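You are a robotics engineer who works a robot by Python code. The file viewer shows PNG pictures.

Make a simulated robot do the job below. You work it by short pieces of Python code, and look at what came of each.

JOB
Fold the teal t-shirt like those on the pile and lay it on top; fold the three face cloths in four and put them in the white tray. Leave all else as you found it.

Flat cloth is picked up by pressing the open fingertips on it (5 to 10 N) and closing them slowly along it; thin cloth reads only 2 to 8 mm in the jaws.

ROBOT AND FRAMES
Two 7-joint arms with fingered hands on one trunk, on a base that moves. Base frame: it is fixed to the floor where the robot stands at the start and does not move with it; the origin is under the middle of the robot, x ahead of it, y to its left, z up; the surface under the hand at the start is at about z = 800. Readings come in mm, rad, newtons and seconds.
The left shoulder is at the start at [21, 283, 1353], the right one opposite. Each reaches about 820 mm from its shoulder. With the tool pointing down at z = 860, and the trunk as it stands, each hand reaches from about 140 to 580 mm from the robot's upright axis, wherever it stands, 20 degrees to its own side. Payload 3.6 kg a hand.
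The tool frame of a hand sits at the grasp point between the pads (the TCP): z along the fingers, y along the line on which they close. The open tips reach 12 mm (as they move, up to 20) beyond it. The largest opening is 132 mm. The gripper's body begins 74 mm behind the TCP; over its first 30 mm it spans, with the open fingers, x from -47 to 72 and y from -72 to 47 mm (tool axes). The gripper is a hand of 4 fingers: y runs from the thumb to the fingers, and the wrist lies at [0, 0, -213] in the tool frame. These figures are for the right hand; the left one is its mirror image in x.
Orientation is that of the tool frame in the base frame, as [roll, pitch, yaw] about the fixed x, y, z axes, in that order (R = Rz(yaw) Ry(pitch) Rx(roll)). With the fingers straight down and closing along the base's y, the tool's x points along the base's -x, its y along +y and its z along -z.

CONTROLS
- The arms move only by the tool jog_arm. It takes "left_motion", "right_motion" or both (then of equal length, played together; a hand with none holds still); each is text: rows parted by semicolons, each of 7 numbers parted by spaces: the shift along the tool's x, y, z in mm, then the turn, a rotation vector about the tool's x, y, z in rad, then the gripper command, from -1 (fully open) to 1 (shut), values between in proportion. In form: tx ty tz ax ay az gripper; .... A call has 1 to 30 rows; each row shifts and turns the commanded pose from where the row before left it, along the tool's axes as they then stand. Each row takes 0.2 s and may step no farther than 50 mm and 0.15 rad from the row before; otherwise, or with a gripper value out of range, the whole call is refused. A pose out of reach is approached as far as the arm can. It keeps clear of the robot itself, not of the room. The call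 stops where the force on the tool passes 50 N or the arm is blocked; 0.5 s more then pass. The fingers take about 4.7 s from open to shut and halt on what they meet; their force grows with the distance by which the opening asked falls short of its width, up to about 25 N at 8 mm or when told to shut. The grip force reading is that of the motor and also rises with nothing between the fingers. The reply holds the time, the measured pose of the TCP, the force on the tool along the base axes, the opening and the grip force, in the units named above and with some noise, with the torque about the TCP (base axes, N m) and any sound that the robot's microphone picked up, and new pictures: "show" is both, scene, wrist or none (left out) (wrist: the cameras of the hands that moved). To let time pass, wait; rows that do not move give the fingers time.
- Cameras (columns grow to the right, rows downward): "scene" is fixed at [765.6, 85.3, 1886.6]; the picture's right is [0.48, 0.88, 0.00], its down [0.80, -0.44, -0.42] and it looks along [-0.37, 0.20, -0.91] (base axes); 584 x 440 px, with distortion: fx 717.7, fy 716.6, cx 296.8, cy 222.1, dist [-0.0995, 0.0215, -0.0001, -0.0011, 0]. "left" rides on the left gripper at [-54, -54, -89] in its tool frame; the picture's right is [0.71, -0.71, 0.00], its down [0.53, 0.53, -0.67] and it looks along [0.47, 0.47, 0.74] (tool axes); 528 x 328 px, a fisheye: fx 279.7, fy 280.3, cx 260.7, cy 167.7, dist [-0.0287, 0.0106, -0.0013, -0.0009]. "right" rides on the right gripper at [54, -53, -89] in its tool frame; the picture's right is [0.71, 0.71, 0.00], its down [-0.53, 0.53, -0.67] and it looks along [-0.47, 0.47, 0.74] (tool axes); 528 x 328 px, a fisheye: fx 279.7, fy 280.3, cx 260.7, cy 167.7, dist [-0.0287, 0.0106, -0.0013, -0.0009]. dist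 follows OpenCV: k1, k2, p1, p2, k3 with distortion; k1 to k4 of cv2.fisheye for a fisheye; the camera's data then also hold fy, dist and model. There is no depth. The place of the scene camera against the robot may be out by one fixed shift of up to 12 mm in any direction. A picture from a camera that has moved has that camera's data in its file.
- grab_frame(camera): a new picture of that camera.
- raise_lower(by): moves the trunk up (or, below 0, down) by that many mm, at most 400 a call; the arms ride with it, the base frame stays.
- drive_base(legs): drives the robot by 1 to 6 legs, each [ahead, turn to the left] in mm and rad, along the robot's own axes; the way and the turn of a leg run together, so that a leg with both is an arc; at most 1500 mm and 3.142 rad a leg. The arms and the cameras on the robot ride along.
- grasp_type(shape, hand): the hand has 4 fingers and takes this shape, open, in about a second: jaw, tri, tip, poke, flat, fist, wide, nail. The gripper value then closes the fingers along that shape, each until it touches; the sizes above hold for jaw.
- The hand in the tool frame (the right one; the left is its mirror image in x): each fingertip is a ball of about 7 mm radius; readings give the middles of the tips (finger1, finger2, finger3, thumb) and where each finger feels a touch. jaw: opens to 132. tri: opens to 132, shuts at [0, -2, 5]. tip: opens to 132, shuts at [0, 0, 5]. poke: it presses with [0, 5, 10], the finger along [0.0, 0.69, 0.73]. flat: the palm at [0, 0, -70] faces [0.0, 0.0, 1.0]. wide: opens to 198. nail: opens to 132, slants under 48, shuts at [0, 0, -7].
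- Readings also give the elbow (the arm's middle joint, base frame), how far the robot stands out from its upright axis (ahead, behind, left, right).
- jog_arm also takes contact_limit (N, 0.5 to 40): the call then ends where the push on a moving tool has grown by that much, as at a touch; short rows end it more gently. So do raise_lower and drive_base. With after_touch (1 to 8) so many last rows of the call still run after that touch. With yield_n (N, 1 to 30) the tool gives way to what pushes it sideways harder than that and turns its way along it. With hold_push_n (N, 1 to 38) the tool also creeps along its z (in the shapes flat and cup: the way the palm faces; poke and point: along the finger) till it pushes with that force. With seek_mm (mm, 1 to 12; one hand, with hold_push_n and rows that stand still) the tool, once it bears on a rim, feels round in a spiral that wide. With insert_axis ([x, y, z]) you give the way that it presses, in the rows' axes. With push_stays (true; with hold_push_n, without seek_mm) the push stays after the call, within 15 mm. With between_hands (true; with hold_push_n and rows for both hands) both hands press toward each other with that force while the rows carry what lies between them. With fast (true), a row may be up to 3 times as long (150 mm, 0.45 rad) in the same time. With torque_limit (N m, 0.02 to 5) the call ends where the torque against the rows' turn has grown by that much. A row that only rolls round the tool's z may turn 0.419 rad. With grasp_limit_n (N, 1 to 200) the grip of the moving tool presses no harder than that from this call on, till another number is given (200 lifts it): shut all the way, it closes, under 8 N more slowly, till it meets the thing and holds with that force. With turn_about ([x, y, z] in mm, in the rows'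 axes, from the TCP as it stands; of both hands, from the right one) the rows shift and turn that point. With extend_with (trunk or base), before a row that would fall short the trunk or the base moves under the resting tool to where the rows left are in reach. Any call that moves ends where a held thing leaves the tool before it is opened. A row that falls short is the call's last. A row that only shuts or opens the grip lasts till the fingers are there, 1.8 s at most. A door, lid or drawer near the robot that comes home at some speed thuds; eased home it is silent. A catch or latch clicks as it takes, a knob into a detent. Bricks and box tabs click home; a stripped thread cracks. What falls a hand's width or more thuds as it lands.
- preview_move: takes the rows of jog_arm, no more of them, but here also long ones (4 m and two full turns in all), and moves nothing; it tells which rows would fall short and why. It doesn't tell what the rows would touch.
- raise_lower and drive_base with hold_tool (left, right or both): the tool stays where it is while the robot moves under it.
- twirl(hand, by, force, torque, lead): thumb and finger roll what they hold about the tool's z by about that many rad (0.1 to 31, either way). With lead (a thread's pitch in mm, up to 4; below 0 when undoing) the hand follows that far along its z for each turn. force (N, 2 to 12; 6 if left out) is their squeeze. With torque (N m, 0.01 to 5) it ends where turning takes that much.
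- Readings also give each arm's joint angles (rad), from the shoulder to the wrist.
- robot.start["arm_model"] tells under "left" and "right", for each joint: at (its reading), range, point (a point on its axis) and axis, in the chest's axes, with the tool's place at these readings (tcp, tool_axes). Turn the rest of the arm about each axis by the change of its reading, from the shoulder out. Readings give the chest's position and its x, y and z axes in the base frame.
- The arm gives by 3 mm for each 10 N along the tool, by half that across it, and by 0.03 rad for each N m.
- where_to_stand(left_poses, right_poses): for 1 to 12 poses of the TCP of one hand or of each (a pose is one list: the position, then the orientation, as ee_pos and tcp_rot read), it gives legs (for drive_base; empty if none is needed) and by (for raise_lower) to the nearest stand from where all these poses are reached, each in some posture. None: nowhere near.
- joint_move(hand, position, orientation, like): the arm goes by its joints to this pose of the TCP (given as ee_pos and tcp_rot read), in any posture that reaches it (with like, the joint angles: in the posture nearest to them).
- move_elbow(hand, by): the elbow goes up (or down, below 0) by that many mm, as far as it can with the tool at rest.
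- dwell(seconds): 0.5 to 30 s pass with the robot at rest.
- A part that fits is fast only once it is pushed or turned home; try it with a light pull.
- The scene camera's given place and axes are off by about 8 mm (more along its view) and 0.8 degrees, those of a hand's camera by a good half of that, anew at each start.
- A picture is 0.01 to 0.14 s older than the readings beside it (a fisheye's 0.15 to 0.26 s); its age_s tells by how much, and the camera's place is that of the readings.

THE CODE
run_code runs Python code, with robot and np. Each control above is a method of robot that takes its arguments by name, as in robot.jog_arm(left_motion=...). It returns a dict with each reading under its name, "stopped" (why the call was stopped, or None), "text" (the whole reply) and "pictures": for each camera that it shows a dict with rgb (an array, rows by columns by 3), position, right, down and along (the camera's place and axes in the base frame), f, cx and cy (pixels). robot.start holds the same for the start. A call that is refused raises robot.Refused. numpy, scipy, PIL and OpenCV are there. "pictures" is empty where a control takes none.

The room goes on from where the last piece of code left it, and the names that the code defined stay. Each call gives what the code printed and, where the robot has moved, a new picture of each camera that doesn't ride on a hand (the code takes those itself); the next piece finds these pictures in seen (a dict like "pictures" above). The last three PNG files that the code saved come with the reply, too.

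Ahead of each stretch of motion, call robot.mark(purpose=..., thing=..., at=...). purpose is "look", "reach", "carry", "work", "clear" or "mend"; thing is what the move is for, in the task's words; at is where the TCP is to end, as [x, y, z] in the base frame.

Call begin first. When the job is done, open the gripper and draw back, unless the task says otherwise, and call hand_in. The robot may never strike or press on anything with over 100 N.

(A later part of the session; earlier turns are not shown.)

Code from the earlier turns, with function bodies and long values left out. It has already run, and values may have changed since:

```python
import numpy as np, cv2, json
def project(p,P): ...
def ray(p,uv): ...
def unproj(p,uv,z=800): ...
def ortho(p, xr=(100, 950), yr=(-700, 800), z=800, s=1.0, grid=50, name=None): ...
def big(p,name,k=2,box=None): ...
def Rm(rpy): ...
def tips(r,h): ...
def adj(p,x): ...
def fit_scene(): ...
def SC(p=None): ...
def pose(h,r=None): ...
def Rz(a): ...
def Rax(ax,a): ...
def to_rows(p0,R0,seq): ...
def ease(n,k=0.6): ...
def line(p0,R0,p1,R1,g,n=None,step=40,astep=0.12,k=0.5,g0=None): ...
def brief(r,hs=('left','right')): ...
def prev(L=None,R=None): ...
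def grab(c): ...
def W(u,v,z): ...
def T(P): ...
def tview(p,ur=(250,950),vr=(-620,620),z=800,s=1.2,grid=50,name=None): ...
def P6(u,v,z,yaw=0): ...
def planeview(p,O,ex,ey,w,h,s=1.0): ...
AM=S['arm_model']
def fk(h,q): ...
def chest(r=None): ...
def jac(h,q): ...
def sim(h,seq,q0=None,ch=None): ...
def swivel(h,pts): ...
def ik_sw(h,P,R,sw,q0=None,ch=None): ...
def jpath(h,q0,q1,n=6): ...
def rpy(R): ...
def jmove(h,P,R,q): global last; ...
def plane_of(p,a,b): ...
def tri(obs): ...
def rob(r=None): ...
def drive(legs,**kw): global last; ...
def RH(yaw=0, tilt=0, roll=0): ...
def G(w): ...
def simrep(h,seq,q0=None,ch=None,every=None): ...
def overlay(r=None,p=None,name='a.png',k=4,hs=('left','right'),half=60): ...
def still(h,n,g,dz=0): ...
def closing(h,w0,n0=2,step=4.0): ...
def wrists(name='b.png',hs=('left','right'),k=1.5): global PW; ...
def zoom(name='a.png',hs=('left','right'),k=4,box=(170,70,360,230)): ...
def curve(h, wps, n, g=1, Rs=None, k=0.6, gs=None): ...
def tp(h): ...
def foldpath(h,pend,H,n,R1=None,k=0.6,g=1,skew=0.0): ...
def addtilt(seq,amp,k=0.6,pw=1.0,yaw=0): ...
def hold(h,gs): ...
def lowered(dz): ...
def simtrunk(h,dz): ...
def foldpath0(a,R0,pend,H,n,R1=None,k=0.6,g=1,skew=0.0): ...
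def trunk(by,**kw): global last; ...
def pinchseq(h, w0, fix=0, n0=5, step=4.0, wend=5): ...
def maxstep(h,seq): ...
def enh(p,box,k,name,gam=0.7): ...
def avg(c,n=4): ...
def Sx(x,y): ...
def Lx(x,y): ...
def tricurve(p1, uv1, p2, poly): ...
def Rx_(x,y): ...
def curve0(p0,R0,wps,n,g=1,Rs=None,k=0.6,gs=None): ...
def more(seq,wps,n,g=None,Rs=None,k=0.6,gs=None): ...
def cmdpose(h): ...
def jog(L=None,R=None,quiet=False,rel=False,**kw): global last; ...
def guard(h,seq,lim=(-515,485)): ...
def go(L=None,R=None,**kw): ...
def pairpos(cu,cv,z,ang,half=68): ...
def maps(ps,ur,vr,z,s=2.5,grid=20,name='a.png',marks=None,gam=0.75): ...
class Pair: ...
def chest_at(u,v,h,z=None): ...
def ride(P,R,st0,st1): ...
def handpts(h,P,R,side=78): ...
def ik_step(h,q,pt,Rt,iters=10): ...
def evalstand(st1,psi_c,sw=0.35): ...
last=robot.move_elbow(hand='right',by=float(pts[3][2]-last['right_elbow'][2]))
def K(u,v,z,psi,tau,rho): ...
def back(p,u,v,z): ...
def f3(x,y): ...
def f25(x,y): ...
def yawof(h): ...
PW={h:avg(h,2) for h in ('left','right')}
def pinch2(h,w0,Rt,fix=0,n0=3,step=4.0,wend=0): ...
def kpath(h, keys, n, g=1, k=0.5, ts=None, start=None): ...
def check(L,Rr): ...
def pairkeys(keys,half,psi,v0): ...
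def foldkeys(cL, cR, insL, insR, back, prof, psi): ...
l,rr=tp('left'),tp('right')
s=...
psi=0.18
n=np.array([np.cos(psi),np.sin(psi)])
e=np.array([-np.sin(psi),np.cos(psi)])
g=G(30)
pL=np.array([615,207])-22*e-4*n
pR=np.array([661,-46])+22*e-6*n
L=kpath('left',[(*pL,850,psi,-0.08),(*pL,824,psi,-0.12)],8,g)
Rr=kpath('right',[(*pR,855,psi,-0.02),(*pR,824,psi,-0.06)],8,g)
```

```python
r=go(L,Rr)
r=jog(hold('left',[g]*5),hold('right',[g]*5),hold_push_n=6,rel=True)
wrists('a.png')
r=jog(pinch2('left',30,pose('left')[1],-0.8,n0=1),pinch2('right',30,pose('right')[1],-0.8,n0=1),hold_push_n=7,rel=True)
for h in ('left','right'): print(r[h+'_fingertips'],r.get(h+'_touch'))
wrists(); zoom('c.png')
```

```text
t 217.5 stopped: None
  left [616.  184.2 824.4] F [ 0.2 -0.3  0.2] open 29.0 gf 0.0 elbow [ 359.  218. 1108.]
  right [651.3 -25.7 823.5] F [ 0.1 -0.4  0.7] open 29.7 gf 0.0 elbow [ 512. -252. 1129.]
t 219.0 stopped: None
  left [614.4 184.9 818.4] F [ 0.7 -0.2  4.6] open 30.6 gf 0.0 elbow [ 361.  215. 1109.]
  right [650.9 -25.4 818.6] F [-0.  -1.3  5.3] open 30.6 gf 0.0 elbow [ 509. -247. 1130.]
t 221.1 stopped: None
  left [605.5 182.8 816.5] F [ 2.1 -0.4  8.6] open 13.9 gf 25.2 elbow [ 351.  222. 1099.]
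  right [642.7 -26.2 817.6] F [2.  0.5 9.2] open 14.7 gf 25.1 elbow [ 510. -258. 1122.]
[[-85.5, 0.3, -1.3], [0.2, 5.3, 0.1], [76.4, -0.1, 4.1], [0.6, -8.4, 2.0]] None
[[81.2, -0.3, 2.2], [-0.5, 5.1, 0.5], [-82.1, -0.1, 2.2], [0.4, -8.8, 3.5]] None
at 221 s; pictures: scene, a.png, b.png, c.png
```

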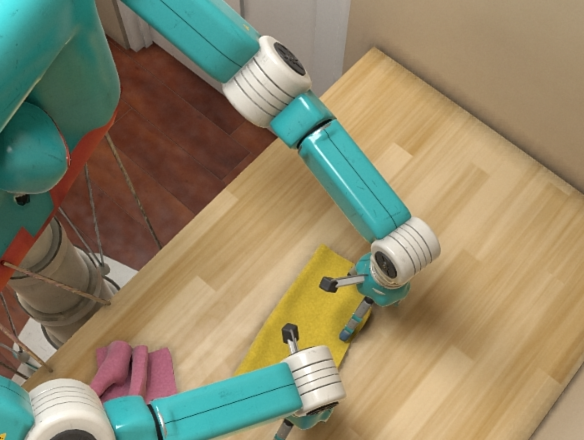

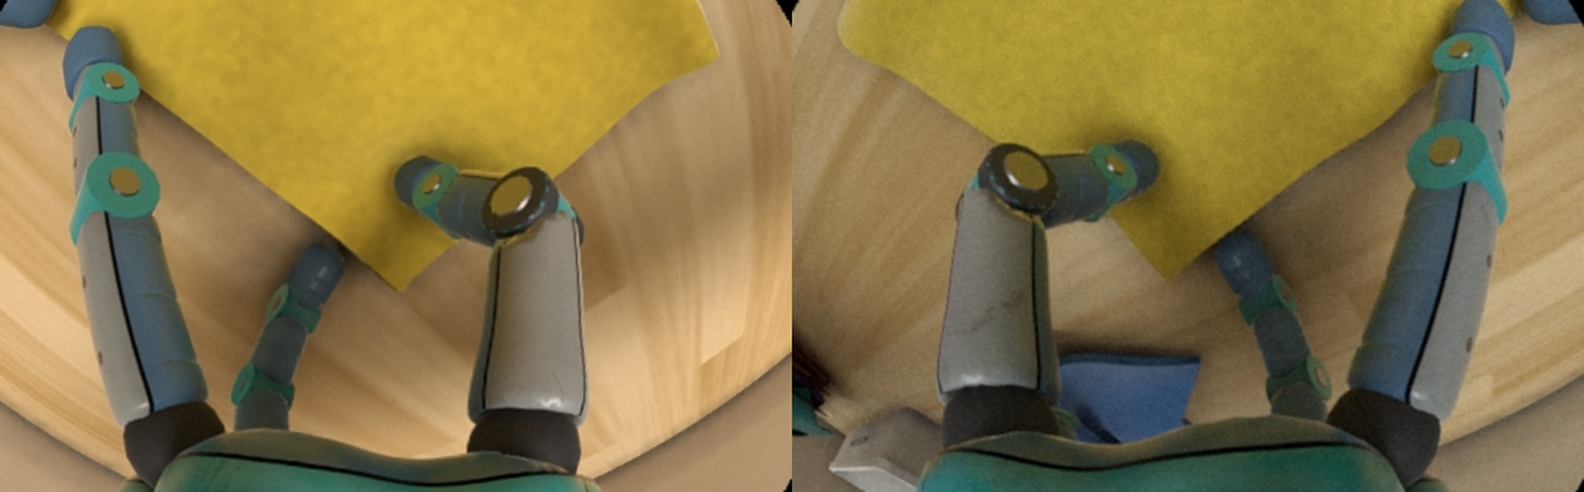

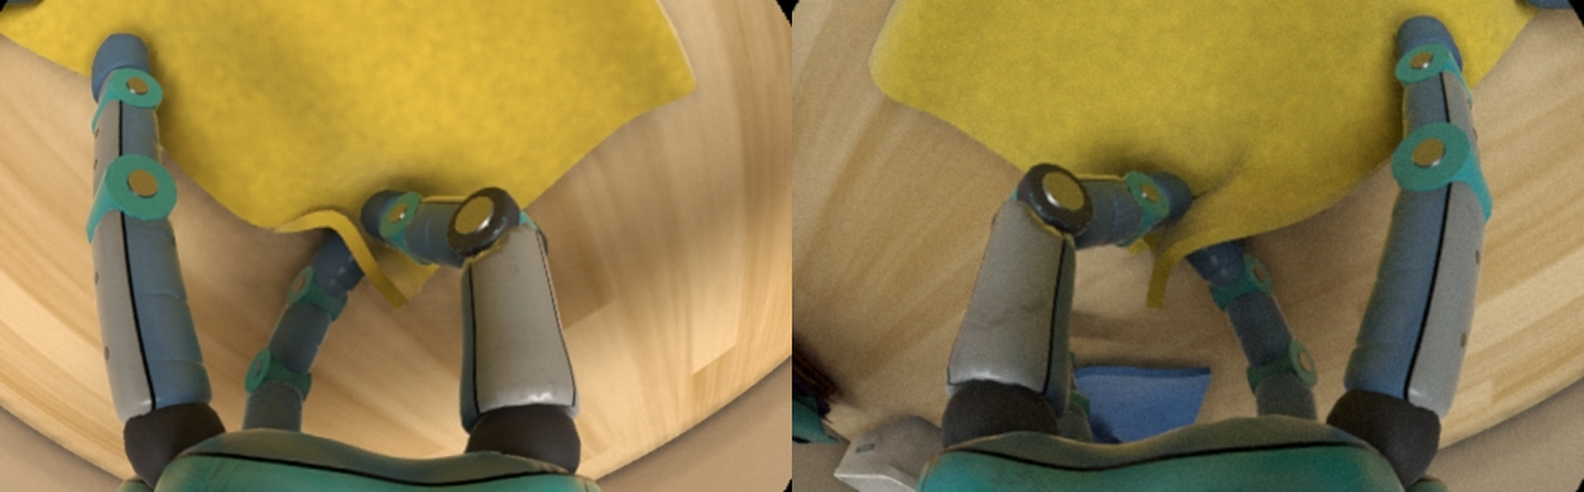

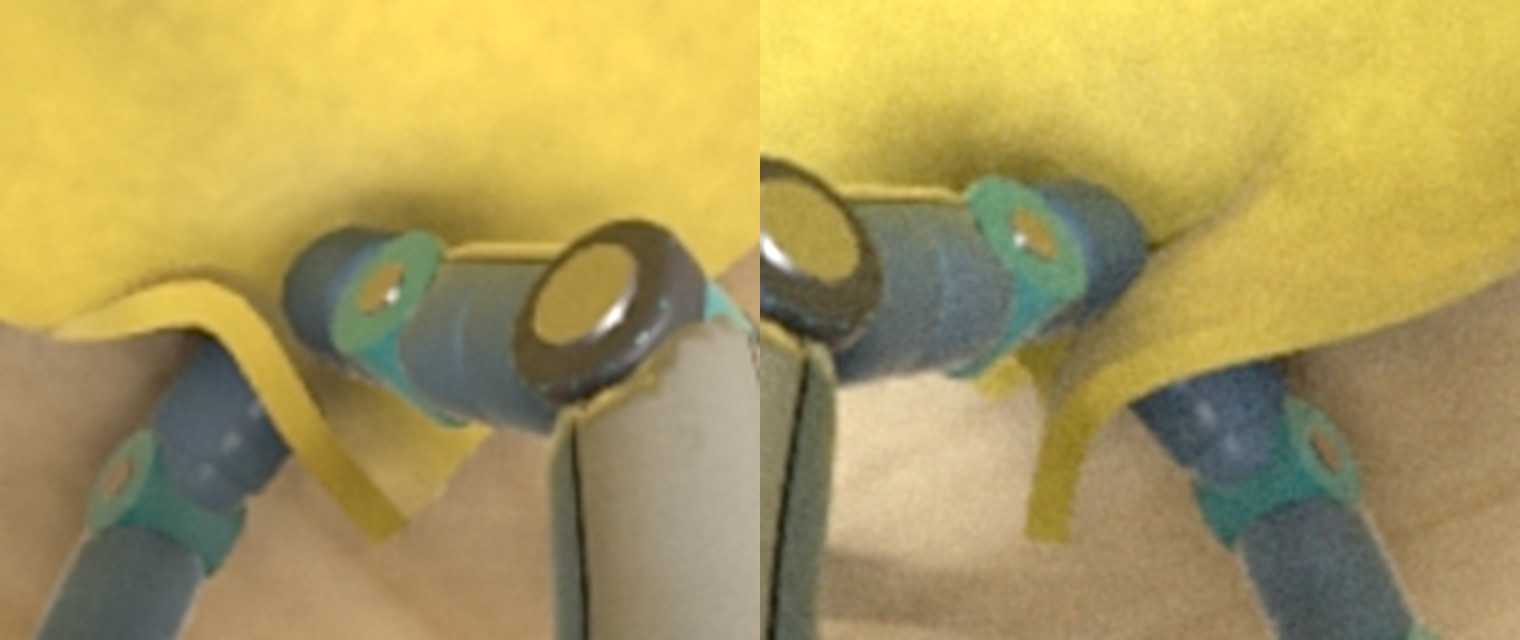

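```python
l,rr=tp('left'),tp('right')
L=kpath('left',[(l[0]-6,l[1]-1,842,0.16,-0.03),(l[0]-38,l[1]-6,883,0.14,0.1),(l[0]-85,l[1]-12,912,0.12,0.25)],10)
Rr=kpath('right',[(rr[0]-8,rr[1]-2,842,0.16,0.0),(rr[0]-45,rr[1]-8,883,0.14,0.1),(rr[0]-97,rr[1]-15,912,0.12,0.25)],10)
if check(L,Rr):
    r=go(L,Rr)
    wrists(); s=avg('scene',2); tview(s,ur=(400,720),vr=(-130,270),s=2.6,z=804,name='a.png')
```

```text
left n 10 maxerr 0.0 elbow v 227.0 300.0 z min 1047.0 end elbow [ 223.  300. 1047.] margins [1.58 0.62 1.94 0.6  2.19 0.31 2.35]
   (np.float64(18.3), np.float64(0.045))
right n 10 maxerr 0.0 elbow v -335.0 -266.0 z min 1090.0 end elbow [ 514. -335. 1090.] margins [1.97 0.42 1.44 0.72 1.99 0.27 1.45]
   (np.float64(19.2), np.float64(0.044))
  dist [213. 213. 213. 213.]
every row is in reach
t 223.8 stopped: None
  left [519.  170.6 912.6] F [-0.8  0.8 -0.3] open 13.0 gf 25.0 elbow [ 222.  300. 1046.]
  right [544.4 -42.5 911.7] F [-0.3 -0.1  0. ] open 13.9 gf 25.3 elbow [ 514. -335. 1089.]
at 224 s; pictures: scene, b.png, a.png
```

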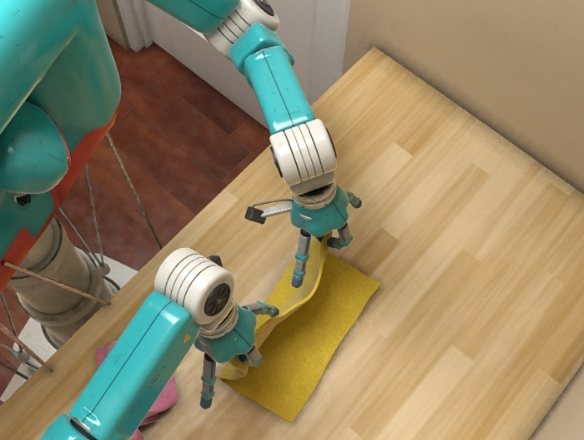

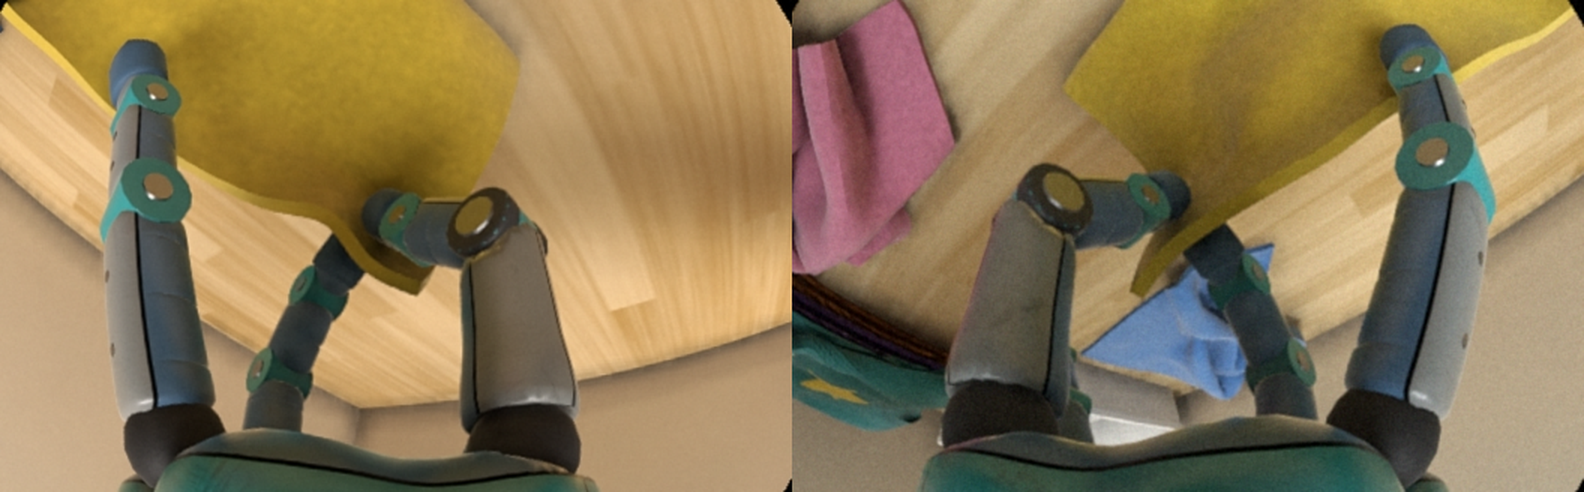

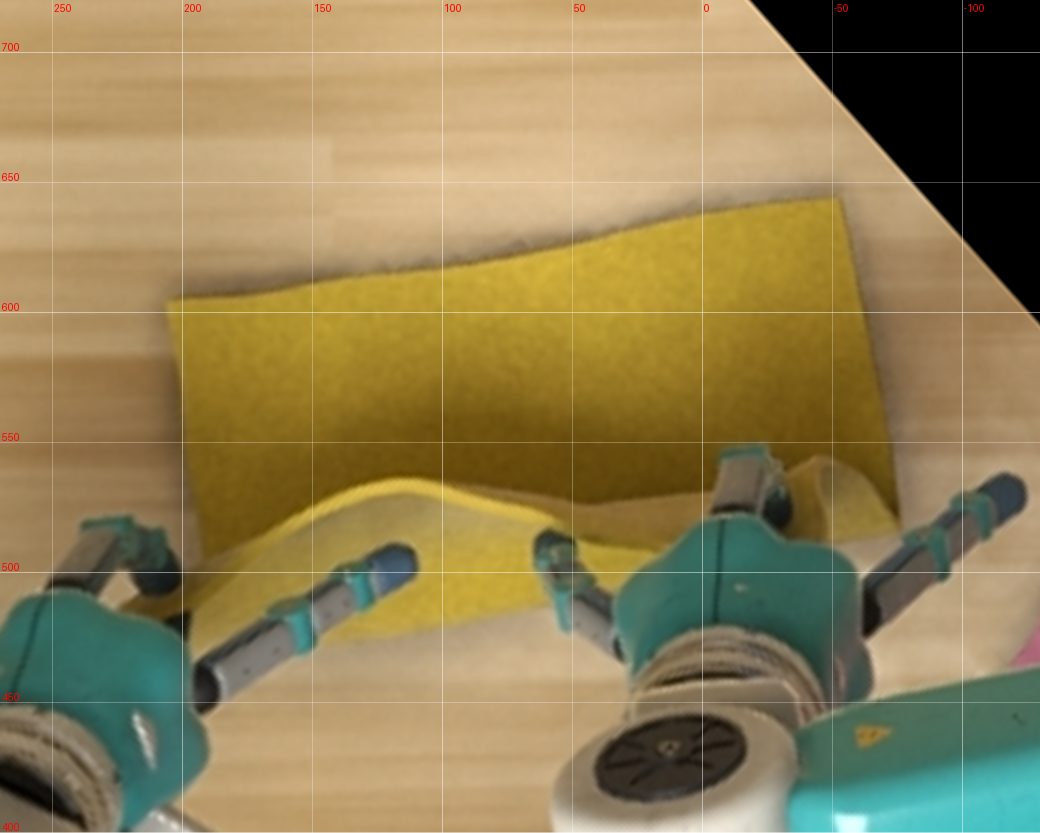

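```python
KL,KR=foldkeys((604,206),(644,-53),24,24,21,[(42,890,0.15,0),(14,858,0.05,0),(0,828,0.0,0)],0.153)
L=kpath('left',KL,11); Rr=kpath('right',KR,11)
r=go(L,Rr)
wrists(); s=avg('scene',2); tview(s,ur=(400,720),vr=(-130,270),s=2.6,z=806,name='a.png')
```

```text
t 226.9 stopped: None
  left [587.2 179.6 827.8] F [ 0.  -0.2 -0.2] open 13.0 gf 24.9 elbow [ 306.  250. 1068.]
  right [619.9 -32.3 827.7] F [-0.1  0.   0.3] open 13.9 gf 25.5 elbow [ 511. -297. 1101.]
at 227 s; pictures: scene, b.png, a.png
```

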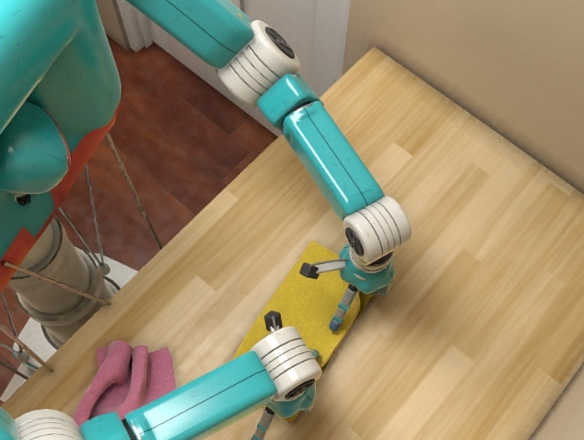

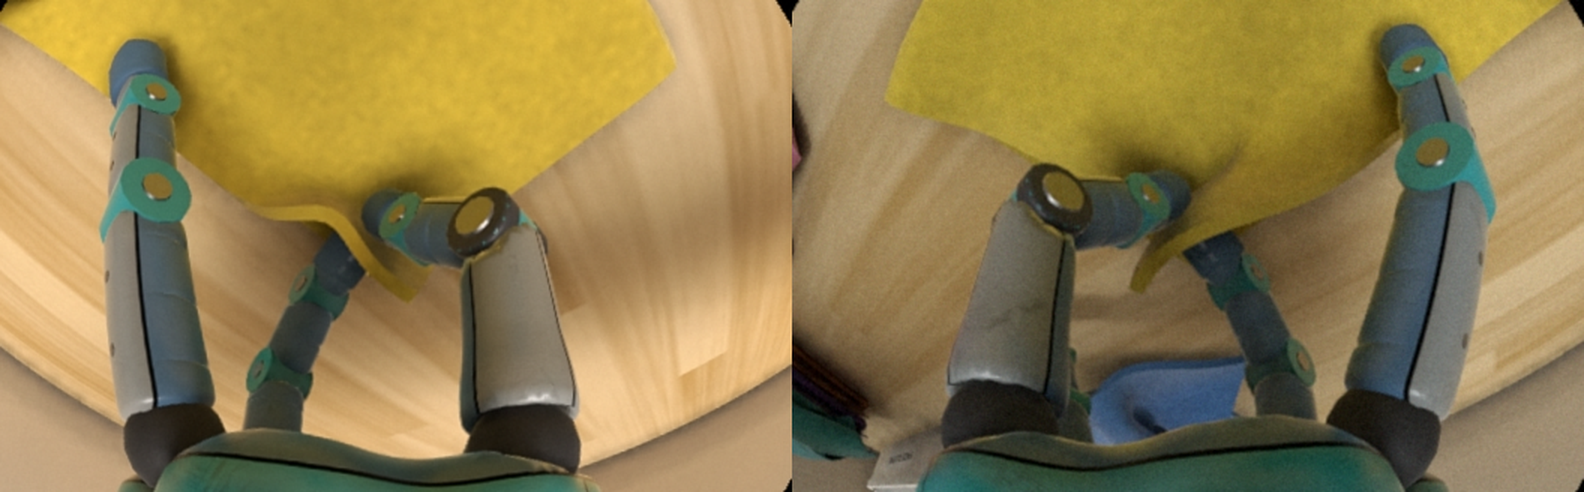

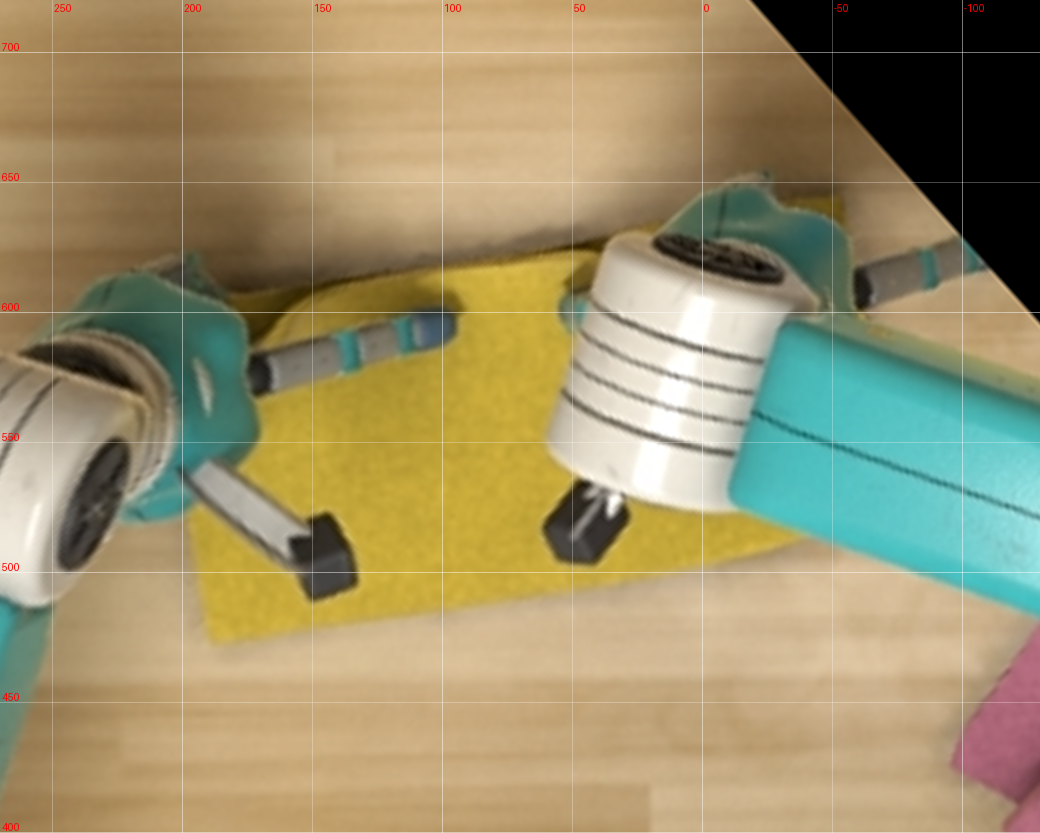

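```python
import inspect
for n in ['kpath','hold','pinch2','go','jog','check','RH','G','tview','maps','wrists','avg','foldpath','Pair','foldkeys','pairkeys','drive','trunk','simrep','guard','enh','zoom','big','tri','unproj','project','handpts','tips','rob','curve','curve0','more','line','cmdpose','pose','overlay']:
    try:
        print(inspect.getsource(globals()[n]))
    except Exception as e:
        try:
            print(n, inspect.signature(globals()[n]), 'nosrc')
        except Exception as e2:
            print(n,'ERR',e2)
print(tp('left'),tp('right'),rob())
```

```text
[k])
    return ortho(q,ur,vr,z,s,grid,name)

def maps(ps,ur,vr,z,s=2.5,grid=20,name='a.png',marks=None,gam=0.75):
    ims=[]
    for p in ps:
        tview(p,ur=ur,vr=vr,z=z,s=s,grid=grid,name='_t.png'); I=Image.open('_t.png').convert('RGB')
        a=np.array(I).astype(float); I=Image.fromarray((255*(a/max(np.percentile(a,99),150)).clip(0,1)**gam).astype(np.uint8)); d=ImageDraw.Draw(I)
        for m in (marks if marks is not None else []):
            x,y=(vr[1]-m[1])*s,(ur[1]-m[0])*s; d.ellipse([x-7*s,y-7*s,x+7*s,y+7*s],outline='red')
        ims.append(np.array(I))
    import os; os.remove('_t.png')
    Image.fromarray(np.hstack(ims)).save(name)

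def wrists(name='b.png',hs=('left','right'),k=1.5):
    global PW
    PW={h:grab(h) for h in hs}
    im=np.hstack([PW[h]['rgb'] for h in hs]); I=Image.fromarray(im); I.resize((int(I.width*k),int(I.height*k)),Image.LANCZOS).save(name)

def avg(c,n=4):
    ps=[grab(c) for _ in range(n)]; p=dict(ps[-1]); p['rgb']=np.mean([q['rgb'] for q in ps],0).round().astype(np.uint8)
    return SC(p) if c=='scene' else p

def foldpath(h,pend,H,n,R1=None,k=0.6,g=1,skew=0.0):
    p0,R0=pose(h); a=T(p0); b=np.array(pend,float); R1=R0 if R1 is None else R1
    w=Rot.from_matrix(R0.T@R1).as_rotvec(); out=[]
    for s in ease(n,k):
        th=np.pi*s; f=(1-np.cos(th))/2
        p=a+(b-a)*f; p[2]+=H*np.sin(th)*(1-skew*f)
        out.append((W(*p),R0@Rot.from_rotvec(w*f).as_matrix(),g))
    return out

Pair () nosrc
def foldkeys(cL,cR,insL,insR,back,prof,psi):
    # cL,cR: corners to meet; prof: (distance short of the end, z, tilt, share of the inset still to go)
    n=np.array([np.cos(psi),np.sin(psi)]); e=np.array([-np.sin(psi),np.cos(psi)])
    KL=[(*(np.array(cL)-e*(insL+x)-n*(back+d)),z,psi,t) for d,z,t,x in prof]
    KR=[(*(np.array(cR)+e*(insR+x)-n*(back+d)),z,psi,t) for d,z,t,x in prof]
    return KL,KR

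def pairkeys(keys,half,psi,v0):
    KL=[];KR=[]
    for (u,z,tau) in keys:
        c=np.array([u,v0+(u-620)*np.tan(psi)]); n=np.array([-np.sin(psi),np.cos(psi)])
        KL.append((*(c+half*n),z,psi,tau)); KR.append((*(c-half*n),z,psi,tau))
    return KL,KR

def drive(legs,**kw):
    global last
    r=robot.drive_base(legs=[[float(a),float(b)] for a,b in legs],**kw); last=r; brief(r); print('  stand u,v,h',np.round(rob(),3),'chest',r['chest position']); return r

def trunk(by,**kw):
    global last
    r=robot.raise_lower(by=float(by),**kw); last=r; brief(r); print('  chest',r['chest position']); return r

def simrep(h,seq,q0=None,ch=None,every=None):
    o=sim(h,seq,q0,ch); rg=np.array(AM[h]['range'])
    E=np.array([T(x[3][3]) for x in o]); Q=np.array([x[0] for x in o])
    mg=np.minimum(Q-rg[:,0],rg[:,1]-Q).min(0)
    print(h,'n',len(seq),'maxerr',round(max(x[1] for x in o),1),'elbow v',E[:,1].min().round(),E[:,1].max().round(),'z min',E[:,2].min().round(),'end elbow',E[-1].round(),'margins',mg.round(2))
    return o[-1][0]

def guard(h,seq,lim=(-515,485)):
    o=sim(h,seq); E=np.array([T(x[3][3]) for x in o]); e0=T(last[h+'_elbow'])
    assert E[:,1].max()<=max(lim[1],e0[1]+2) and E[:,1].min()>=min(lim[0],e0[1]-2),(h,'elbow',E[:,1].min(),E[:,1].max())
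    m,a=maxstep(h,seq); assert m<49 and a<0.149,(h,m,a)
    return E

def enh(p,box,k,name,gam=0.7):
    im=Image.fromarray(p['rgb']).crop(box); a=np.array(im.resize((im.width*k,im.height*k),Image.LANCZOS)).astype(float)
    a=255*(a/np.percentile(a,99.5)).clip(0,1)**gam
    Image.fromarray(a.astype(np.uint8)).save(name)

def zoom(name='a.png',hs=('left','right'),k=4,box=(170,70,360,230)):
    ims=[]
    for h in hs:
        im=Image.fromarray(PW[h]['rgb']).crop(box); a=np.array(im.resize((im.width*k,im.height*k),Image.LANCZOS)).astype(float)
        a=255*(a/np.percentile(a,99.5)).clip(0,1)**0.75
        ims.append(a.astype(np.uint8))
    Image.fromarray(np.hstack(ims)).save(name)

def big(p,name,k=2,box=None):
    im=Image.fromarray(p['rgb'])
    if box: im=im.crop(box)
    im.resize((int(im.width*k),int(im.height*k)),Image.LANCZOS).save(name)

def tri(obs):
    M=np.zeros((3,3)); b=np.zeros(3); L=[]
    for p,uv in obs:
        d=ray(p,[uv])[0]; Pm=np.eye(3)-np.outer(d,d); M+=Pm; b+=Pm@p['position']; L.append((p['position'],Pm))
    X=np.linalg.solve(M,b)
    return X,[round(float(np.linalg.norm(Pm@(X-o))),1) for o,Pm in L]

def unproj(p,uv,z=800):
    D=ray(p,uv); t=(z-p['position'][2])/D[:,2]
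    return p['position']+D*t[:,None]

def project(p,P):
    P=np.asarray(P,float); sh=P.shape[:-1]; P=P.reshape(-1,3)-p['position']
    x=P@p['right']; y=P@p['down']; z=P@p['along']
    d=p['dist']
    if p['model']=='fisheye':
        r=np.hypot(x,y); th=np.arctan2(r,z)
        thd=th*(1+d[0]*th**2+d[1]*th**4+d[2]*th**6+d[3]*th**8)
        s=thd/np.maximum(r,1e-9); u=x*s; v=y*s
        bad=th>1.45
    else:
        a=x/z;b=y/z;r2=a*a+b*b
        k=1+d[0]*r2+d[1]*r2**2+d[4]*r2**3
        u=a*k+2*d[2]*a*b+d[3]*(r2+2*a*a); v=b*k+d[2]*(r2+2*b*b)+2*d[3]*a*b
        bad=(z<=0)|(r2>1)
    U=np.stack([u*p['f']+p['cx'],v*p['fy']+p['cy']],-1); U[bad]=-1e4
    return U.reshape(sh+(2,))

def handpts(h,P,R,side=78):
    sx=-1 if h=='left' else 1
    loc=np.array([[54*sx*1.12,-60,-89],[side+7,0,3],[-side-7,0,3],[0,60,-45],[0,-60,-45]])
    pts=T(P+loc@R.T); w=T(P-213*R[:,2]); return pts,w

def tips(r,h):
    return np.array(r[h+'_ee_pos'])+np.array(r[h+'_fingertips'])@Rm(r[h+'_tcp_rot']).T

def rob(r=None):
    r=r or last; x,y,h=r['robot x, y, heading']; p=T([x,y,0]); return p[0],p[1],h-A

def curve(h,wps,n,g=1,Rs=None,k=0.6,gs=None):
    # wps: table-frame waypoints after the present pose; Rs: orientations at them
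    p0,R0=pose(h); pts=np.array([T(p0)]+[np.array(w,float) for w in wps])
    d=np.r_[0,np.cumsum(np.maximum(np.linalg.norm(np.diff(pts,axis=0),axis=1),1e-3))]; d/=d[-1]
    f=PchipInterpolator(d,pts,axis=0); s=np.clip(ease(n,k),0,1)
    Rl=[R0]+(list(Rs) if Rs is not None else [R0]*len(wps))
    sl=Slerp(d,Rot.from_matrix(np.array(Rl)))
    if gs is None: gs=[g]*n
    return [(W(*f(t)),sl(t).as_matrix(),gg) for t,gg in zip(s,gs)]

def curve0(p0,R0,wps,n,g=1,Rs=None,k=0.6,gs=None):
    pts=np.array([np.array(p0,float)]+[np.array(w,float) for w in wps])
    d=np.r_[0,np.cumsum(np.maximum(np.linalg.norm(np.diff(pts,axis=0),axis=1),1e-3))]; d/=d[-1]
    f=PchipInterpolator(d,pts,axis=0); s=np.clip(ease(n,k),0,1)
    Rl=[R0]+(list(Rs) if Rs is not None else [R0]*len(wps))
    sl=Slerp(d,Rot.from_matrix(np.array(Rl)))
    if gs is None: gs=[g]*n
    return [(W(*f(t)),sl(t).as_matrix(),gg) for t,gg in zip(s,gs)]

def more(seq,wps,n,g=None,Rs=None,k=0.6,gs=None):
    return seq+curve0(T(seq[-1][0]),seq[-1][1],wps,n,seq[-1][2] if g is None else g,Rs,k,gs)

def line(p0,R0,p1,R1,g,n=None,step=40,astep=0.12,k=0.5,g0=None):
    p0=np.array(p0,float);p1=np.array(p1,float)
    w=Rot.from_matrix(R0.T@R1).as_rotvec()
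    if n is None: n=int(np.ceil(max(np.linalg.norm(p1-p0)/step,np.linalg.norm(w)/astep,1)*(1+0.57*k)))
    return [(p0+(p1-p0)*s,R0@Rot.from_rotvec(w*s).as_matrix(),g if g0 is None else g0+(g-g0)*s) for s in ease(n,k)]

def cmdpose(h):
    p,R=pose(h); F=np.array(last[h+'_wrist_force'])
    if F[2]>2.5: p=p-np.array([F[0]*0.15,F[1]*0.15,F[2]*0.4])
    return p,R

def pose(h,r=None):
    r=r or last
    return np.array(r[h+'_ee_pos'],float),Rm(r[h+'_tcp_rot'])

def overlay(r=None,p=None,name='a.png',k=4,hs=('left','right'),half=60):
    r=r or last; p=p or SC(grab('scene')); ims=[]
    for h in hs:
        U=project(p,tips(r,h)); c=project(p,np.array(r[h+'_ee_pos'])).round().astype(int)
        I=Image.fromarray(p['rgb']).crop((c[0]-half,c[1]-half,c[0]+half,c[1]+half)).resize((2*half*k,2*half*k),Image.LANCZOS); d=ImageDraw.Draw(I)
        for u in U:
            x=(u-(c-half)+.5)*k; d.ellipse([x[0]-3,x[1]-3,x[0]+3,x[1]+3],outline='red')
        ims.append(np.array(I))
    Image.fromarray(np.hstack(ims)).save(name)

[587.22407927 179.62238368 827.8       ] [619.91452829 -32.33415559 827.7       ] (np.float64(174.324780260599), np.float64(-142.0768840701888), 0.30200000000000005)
at 227 s; pictures: none, as the robot has not moved
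```

```python
p=avg('scene',4); big(p,'a.png',2); wrists('b.png')
```

```text
at 227 s; pictures: a.png, b.png
```

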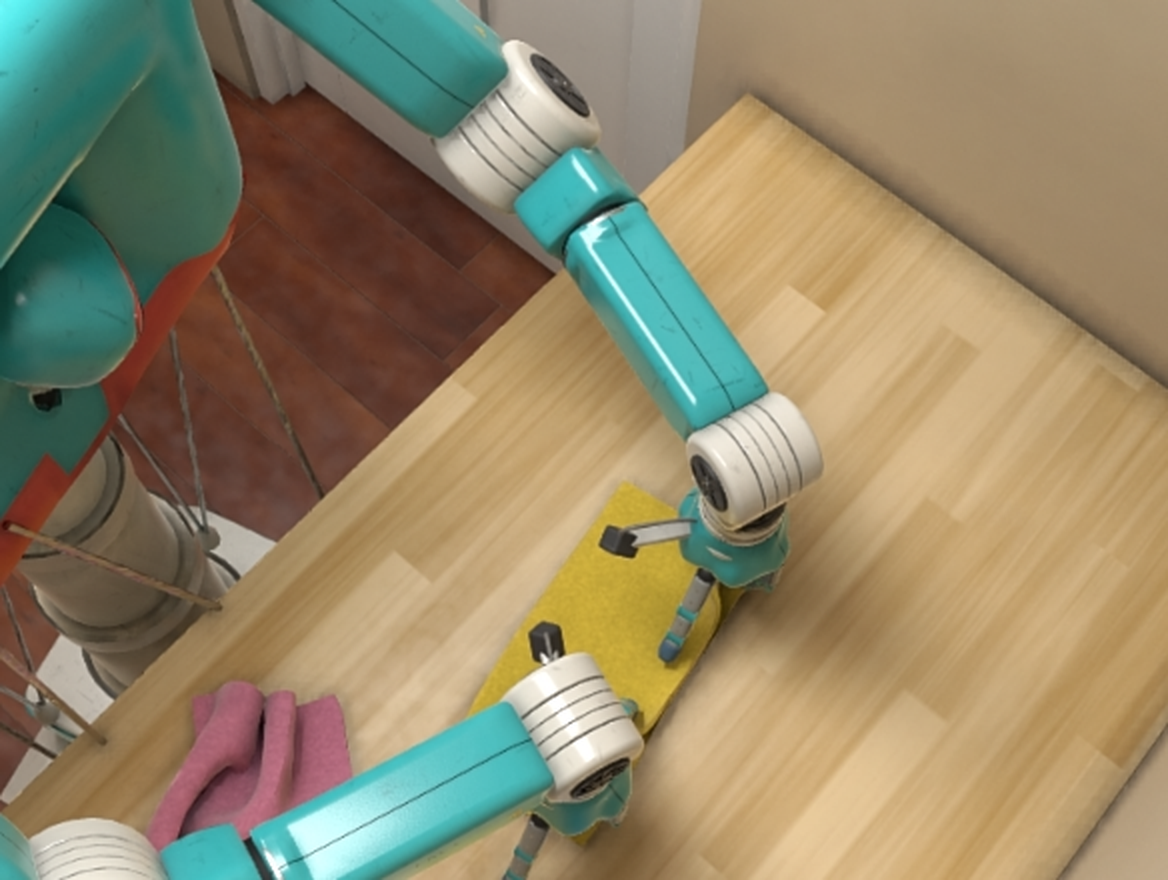

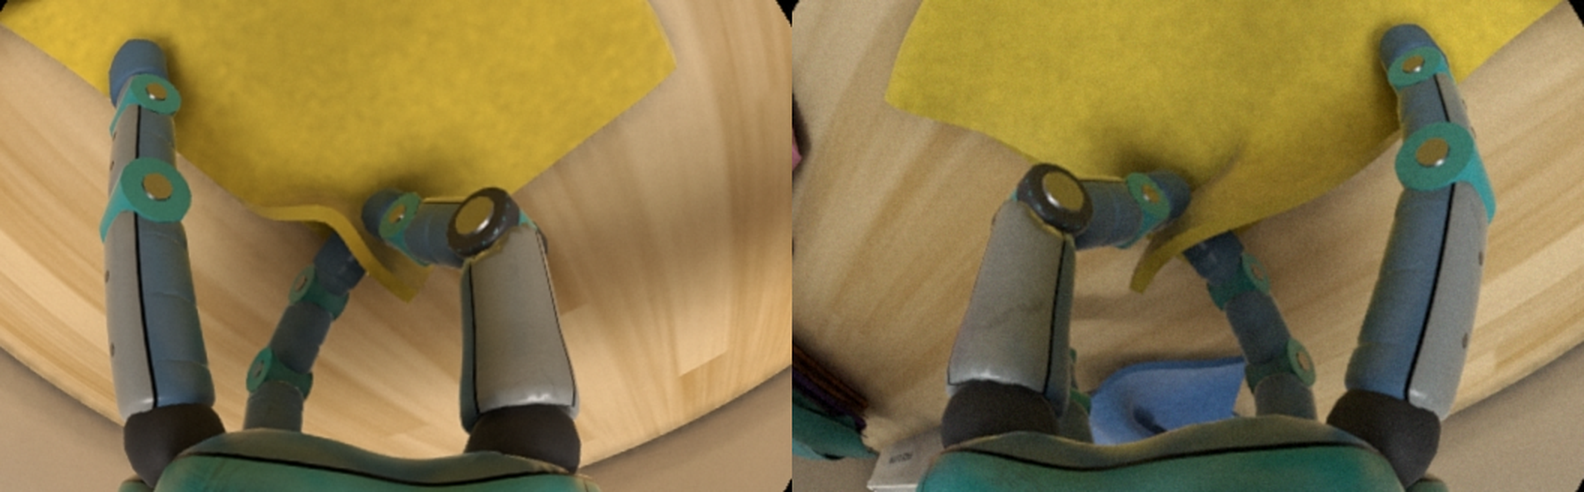

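```python
psi=0.153
print(last['left_joint angles'],last['right_joint angles']); print(np.round(AM['left']['range'],2).tolist()); print(np.round(AM['right']['range'],2).tolist())
for sg in (1,-1):
    y=psi+sg*np.pi/2
    L=kpath('left',[(600,180,880,psi,0),(585,60,900,psi+sg*0.8,0),(575,-45,860,y,0),(575,-45,822,y,0)],30,g=G(40))
    L2=kpath('left',[(555,70,930,y,0),(540,185,835,y,0)],15,start=L[-1][:2])
    print(sg); q=simrep('left',L); print(q.round(2)); q=simrep('left',L2,q0=q); print(q.round(2))
for sg in (1,-1):
    y=psi+sg*np.pi/2
    Rr=kpath('right',[(620,-40,880,psi,0),(580,-100,900,psi+sg*0.8,0),(555,75,860,y,0),(555,75,822,y,0)],30,g=G(40))
    print(sg); q=simrep('right',Rr); print(q.round(2))
    R2=kpath('right',[(555,30,980,y,0),(680,-250,1000,y/2,0.2),(800,-437,980,0,0.3),(830,-437,830,0,0.3)],30,start=Rr[-1][:2])
    q=simrep('right',R2,q0=q); print(q.round(2))
```

```text
[0.658, 0.291, -0.628, 1.185, 0.611, -1.557, 0.463] [0.876, 0.101, -1.014, 1.03, 0.792, -1.431, 1.115]
[[-1.15, 2.97], [-0.4, 2.57], [-2.57, 2.57], [0.03, 2.51], [-2.86, 2.86], [-2.01, 2.01], [-3.0, 3.0]]
[[-1.15, 2.97], [-0.4, 2.57], [-2.57, 2.57], [0.03, 2.51], [-2.86, 2.86], [-2.01, 2.01], [-3.0, 3.0]]
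1
left n 30 maxerr 0.0 elbow v 99.0 257.0 z min 1055.0 end elbow [ 325.   99. 1062.] margins [1.78 0.2  1.9  0.96 2.21 0.15 0.73]
[ 0.67 -0.2  -0.67  0.99  0.29 -1.57  2.27]
left n 15 maxerr 0.0 elbow v 108.0 258.0 z min 1041.0 end elbow [ 260.  258. 1041.] margins [1.65 0.23 1.91 0.92 2.33 0.04 0.73]
[ 0.5   0.32 -0.54  1.44  0.53 -1.68  2.03]
-1
left n 30 maxerr 0.0 elbow v 142.0 259.0 z min 1070.0 end elbow [ 363.  142. 1096.] margins [1.82 0.37 1.47 0.97 2.07 0.29 2.38]
[ 0.88 -0.03 -1.09  1.    0.77 -1.43 -0.62]
left n 15 maxerr 0.0 elbow v 157.0 316.0 z min 1096.0 end elbow [ 287.  316. 1096.] margins [1.84 0.42 1.48 0.91 1.94 0.28 2.14]
[ 0.69  0.55 -0.95  1.45  0.88 -1.47 -0.86]
1
right n 30 maxerr 24.9 elbow v -387.0 -181.0 z min 1102.0 end elbow [ 482. -189. 1160.] margins [1.71 0.2  0.99 0.54 1.45 0.39 1.84]
[ 1.19 -0.2  -1.54  0.57  1.33 -1.15 -0.31]
right n 30 maxerr 3.6 elbow v -600.0 -180.0 z min 1180.0 end elbow [ 558. -531. 1211.] margins [1.46 0.2  0.92 0.57 1.32 0.72 2.09]
[ 0.97  0.98 -1.59  1.06  1.42 -0.66  0.73]
-1
right n 30 maxerr 25.9 elbow v -374.0 -181.0 z min 1061.0 end elbow [ 482. -189. 1159.] margins [1.71 0.2  0.99 0.53 1.45 0.18 0.16]
[ 1.18 -0.2  -1.53  0.57  1.32 -1.16  2.83]
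right n 30 maxerr 3.2 elbow v -609.0 -181.0 z min 1147.0 end elbow [ 527. -542. 1156.] margins [1.64 0.2  0.92 0.59 1.37 0.12 0.04]
[ 0.7   0.91 -0.98  1.05  1.08 -0.91  0.61]
at 227 s; pictures: none, as the robot has not moved
```

```python
n_=np.array([np.cos(psi),np.sin(psi),0])
S={}
for h in ('left','right'):
    p0,R0=cmdpose(h); a=T(p0)
    s=[(W(*(a+[0,0,dz])),R0,G(w)) for dz,w in ((0,14),(1,22),(2,30),(3,36),(4,36))]
    s=more(s,[a+n_*8+[0,0,10],a+n_*22+[0,0,20],a+n_*26+[0,0,55]],8,g=G(40))
    S[h]=s
if check(S['left'],S['right']):
    robot.mark(purpose='clear',thing='yellow face cloth',at=[float(x) for x in S['left'][-1][0]])
    go(S['left'],S['right'])
    p=avg('scene',4); big(p,'a.png',2); wrists('b.png')
```

```text
left n 13 maxerr 0.0 elbow v 247.0 254.0 z min 1068.0 end elbow [ 331.  254. 1092.] margins [1.81 0.68 1.94 1.07 2.21 0.35 2.54]
   (np.float64(10.2), 0)
right n 13 maxerr 0.0 elbow v -297.0 -288.0 z min 1100.0 end elbow [ 531. -294. 1125.] margins [2.   0.5  1.55 0.94 2.01 0.48 1.89]
   (np.float64(10.2), np.float64(0.0))
  dist [214. 214. 214. 214. 214.]
every row is in reach
t 229.9 stopped: None
  left [612.9 183.4 882.4] F [-0.1  0.   0.3] open 40.5 gf 0.1 elbow [ 331.  253. 1092.]
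  right [646.2 -28.1 882.2] F [-0.1 -0.3  0.9] open 39.4 gf 0.0 elbow [ 530. -292. 1126.]
at 230 s; pictures: scene, a.png, b.png
```

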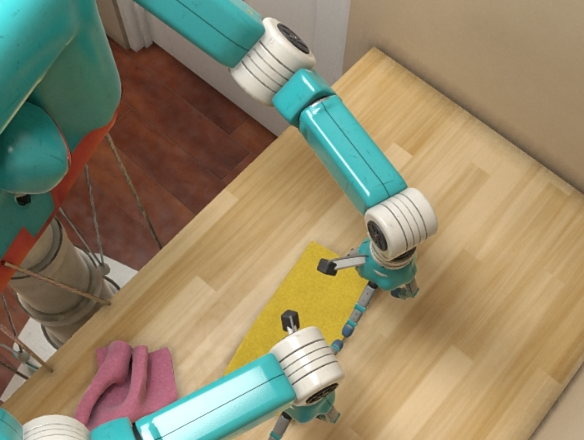

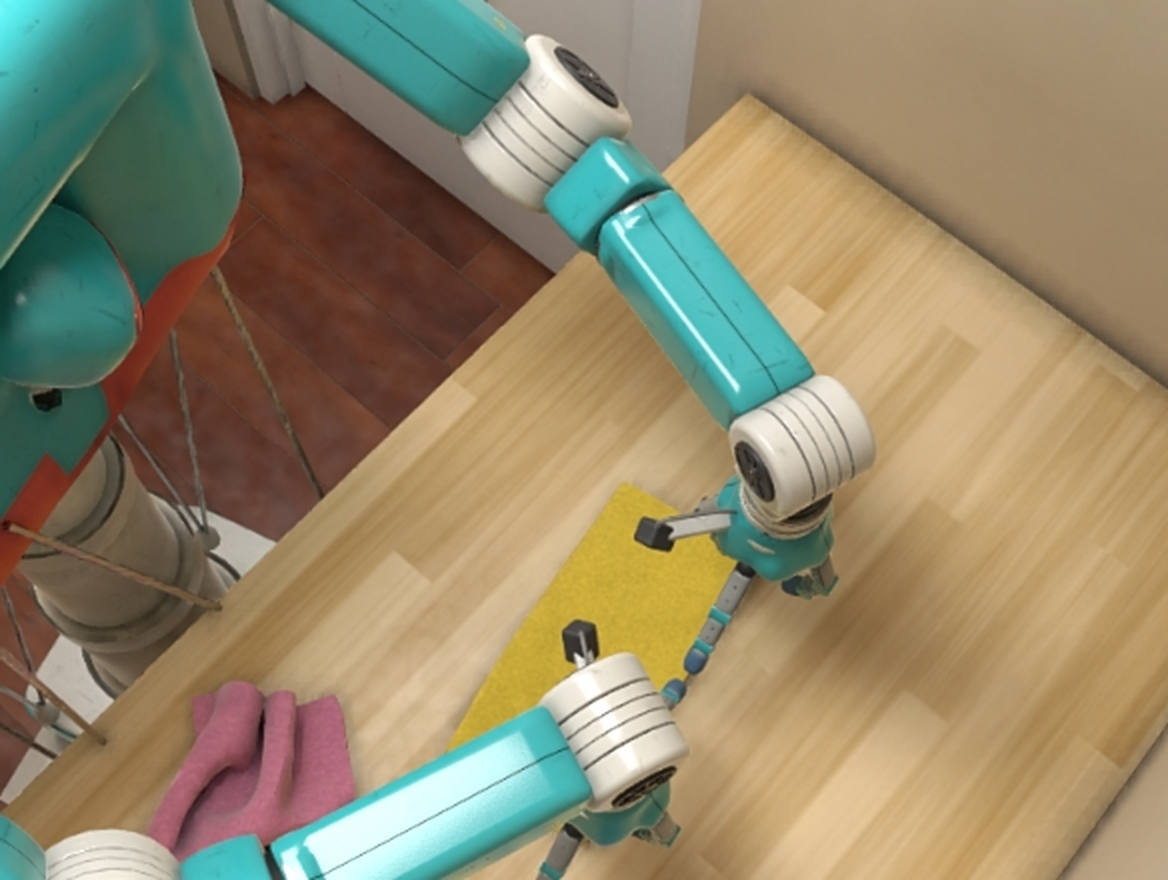

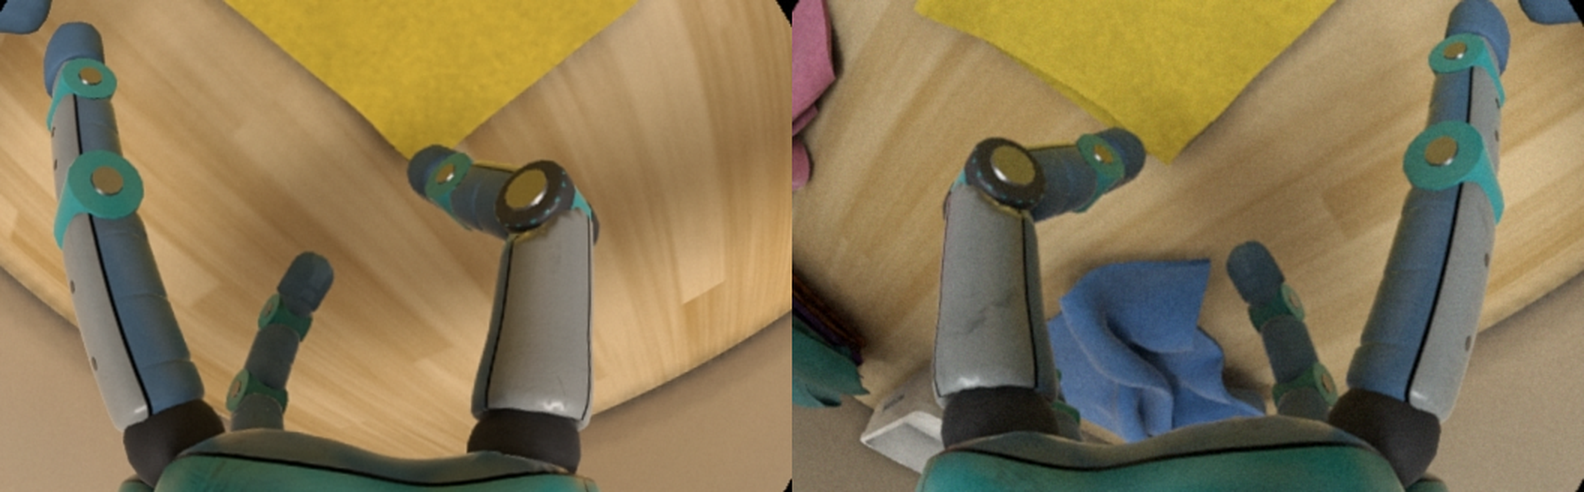

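```python
maps([p,PW['right'],PW['left']],(440,700),(-110,240),806,s=1.6,grid=20,name='a.png')
zoom('b.png',hs=('right',),k=5,box=(60,0,380,130))
```

```text
at 230 s; pictures: a.png, b.png
```

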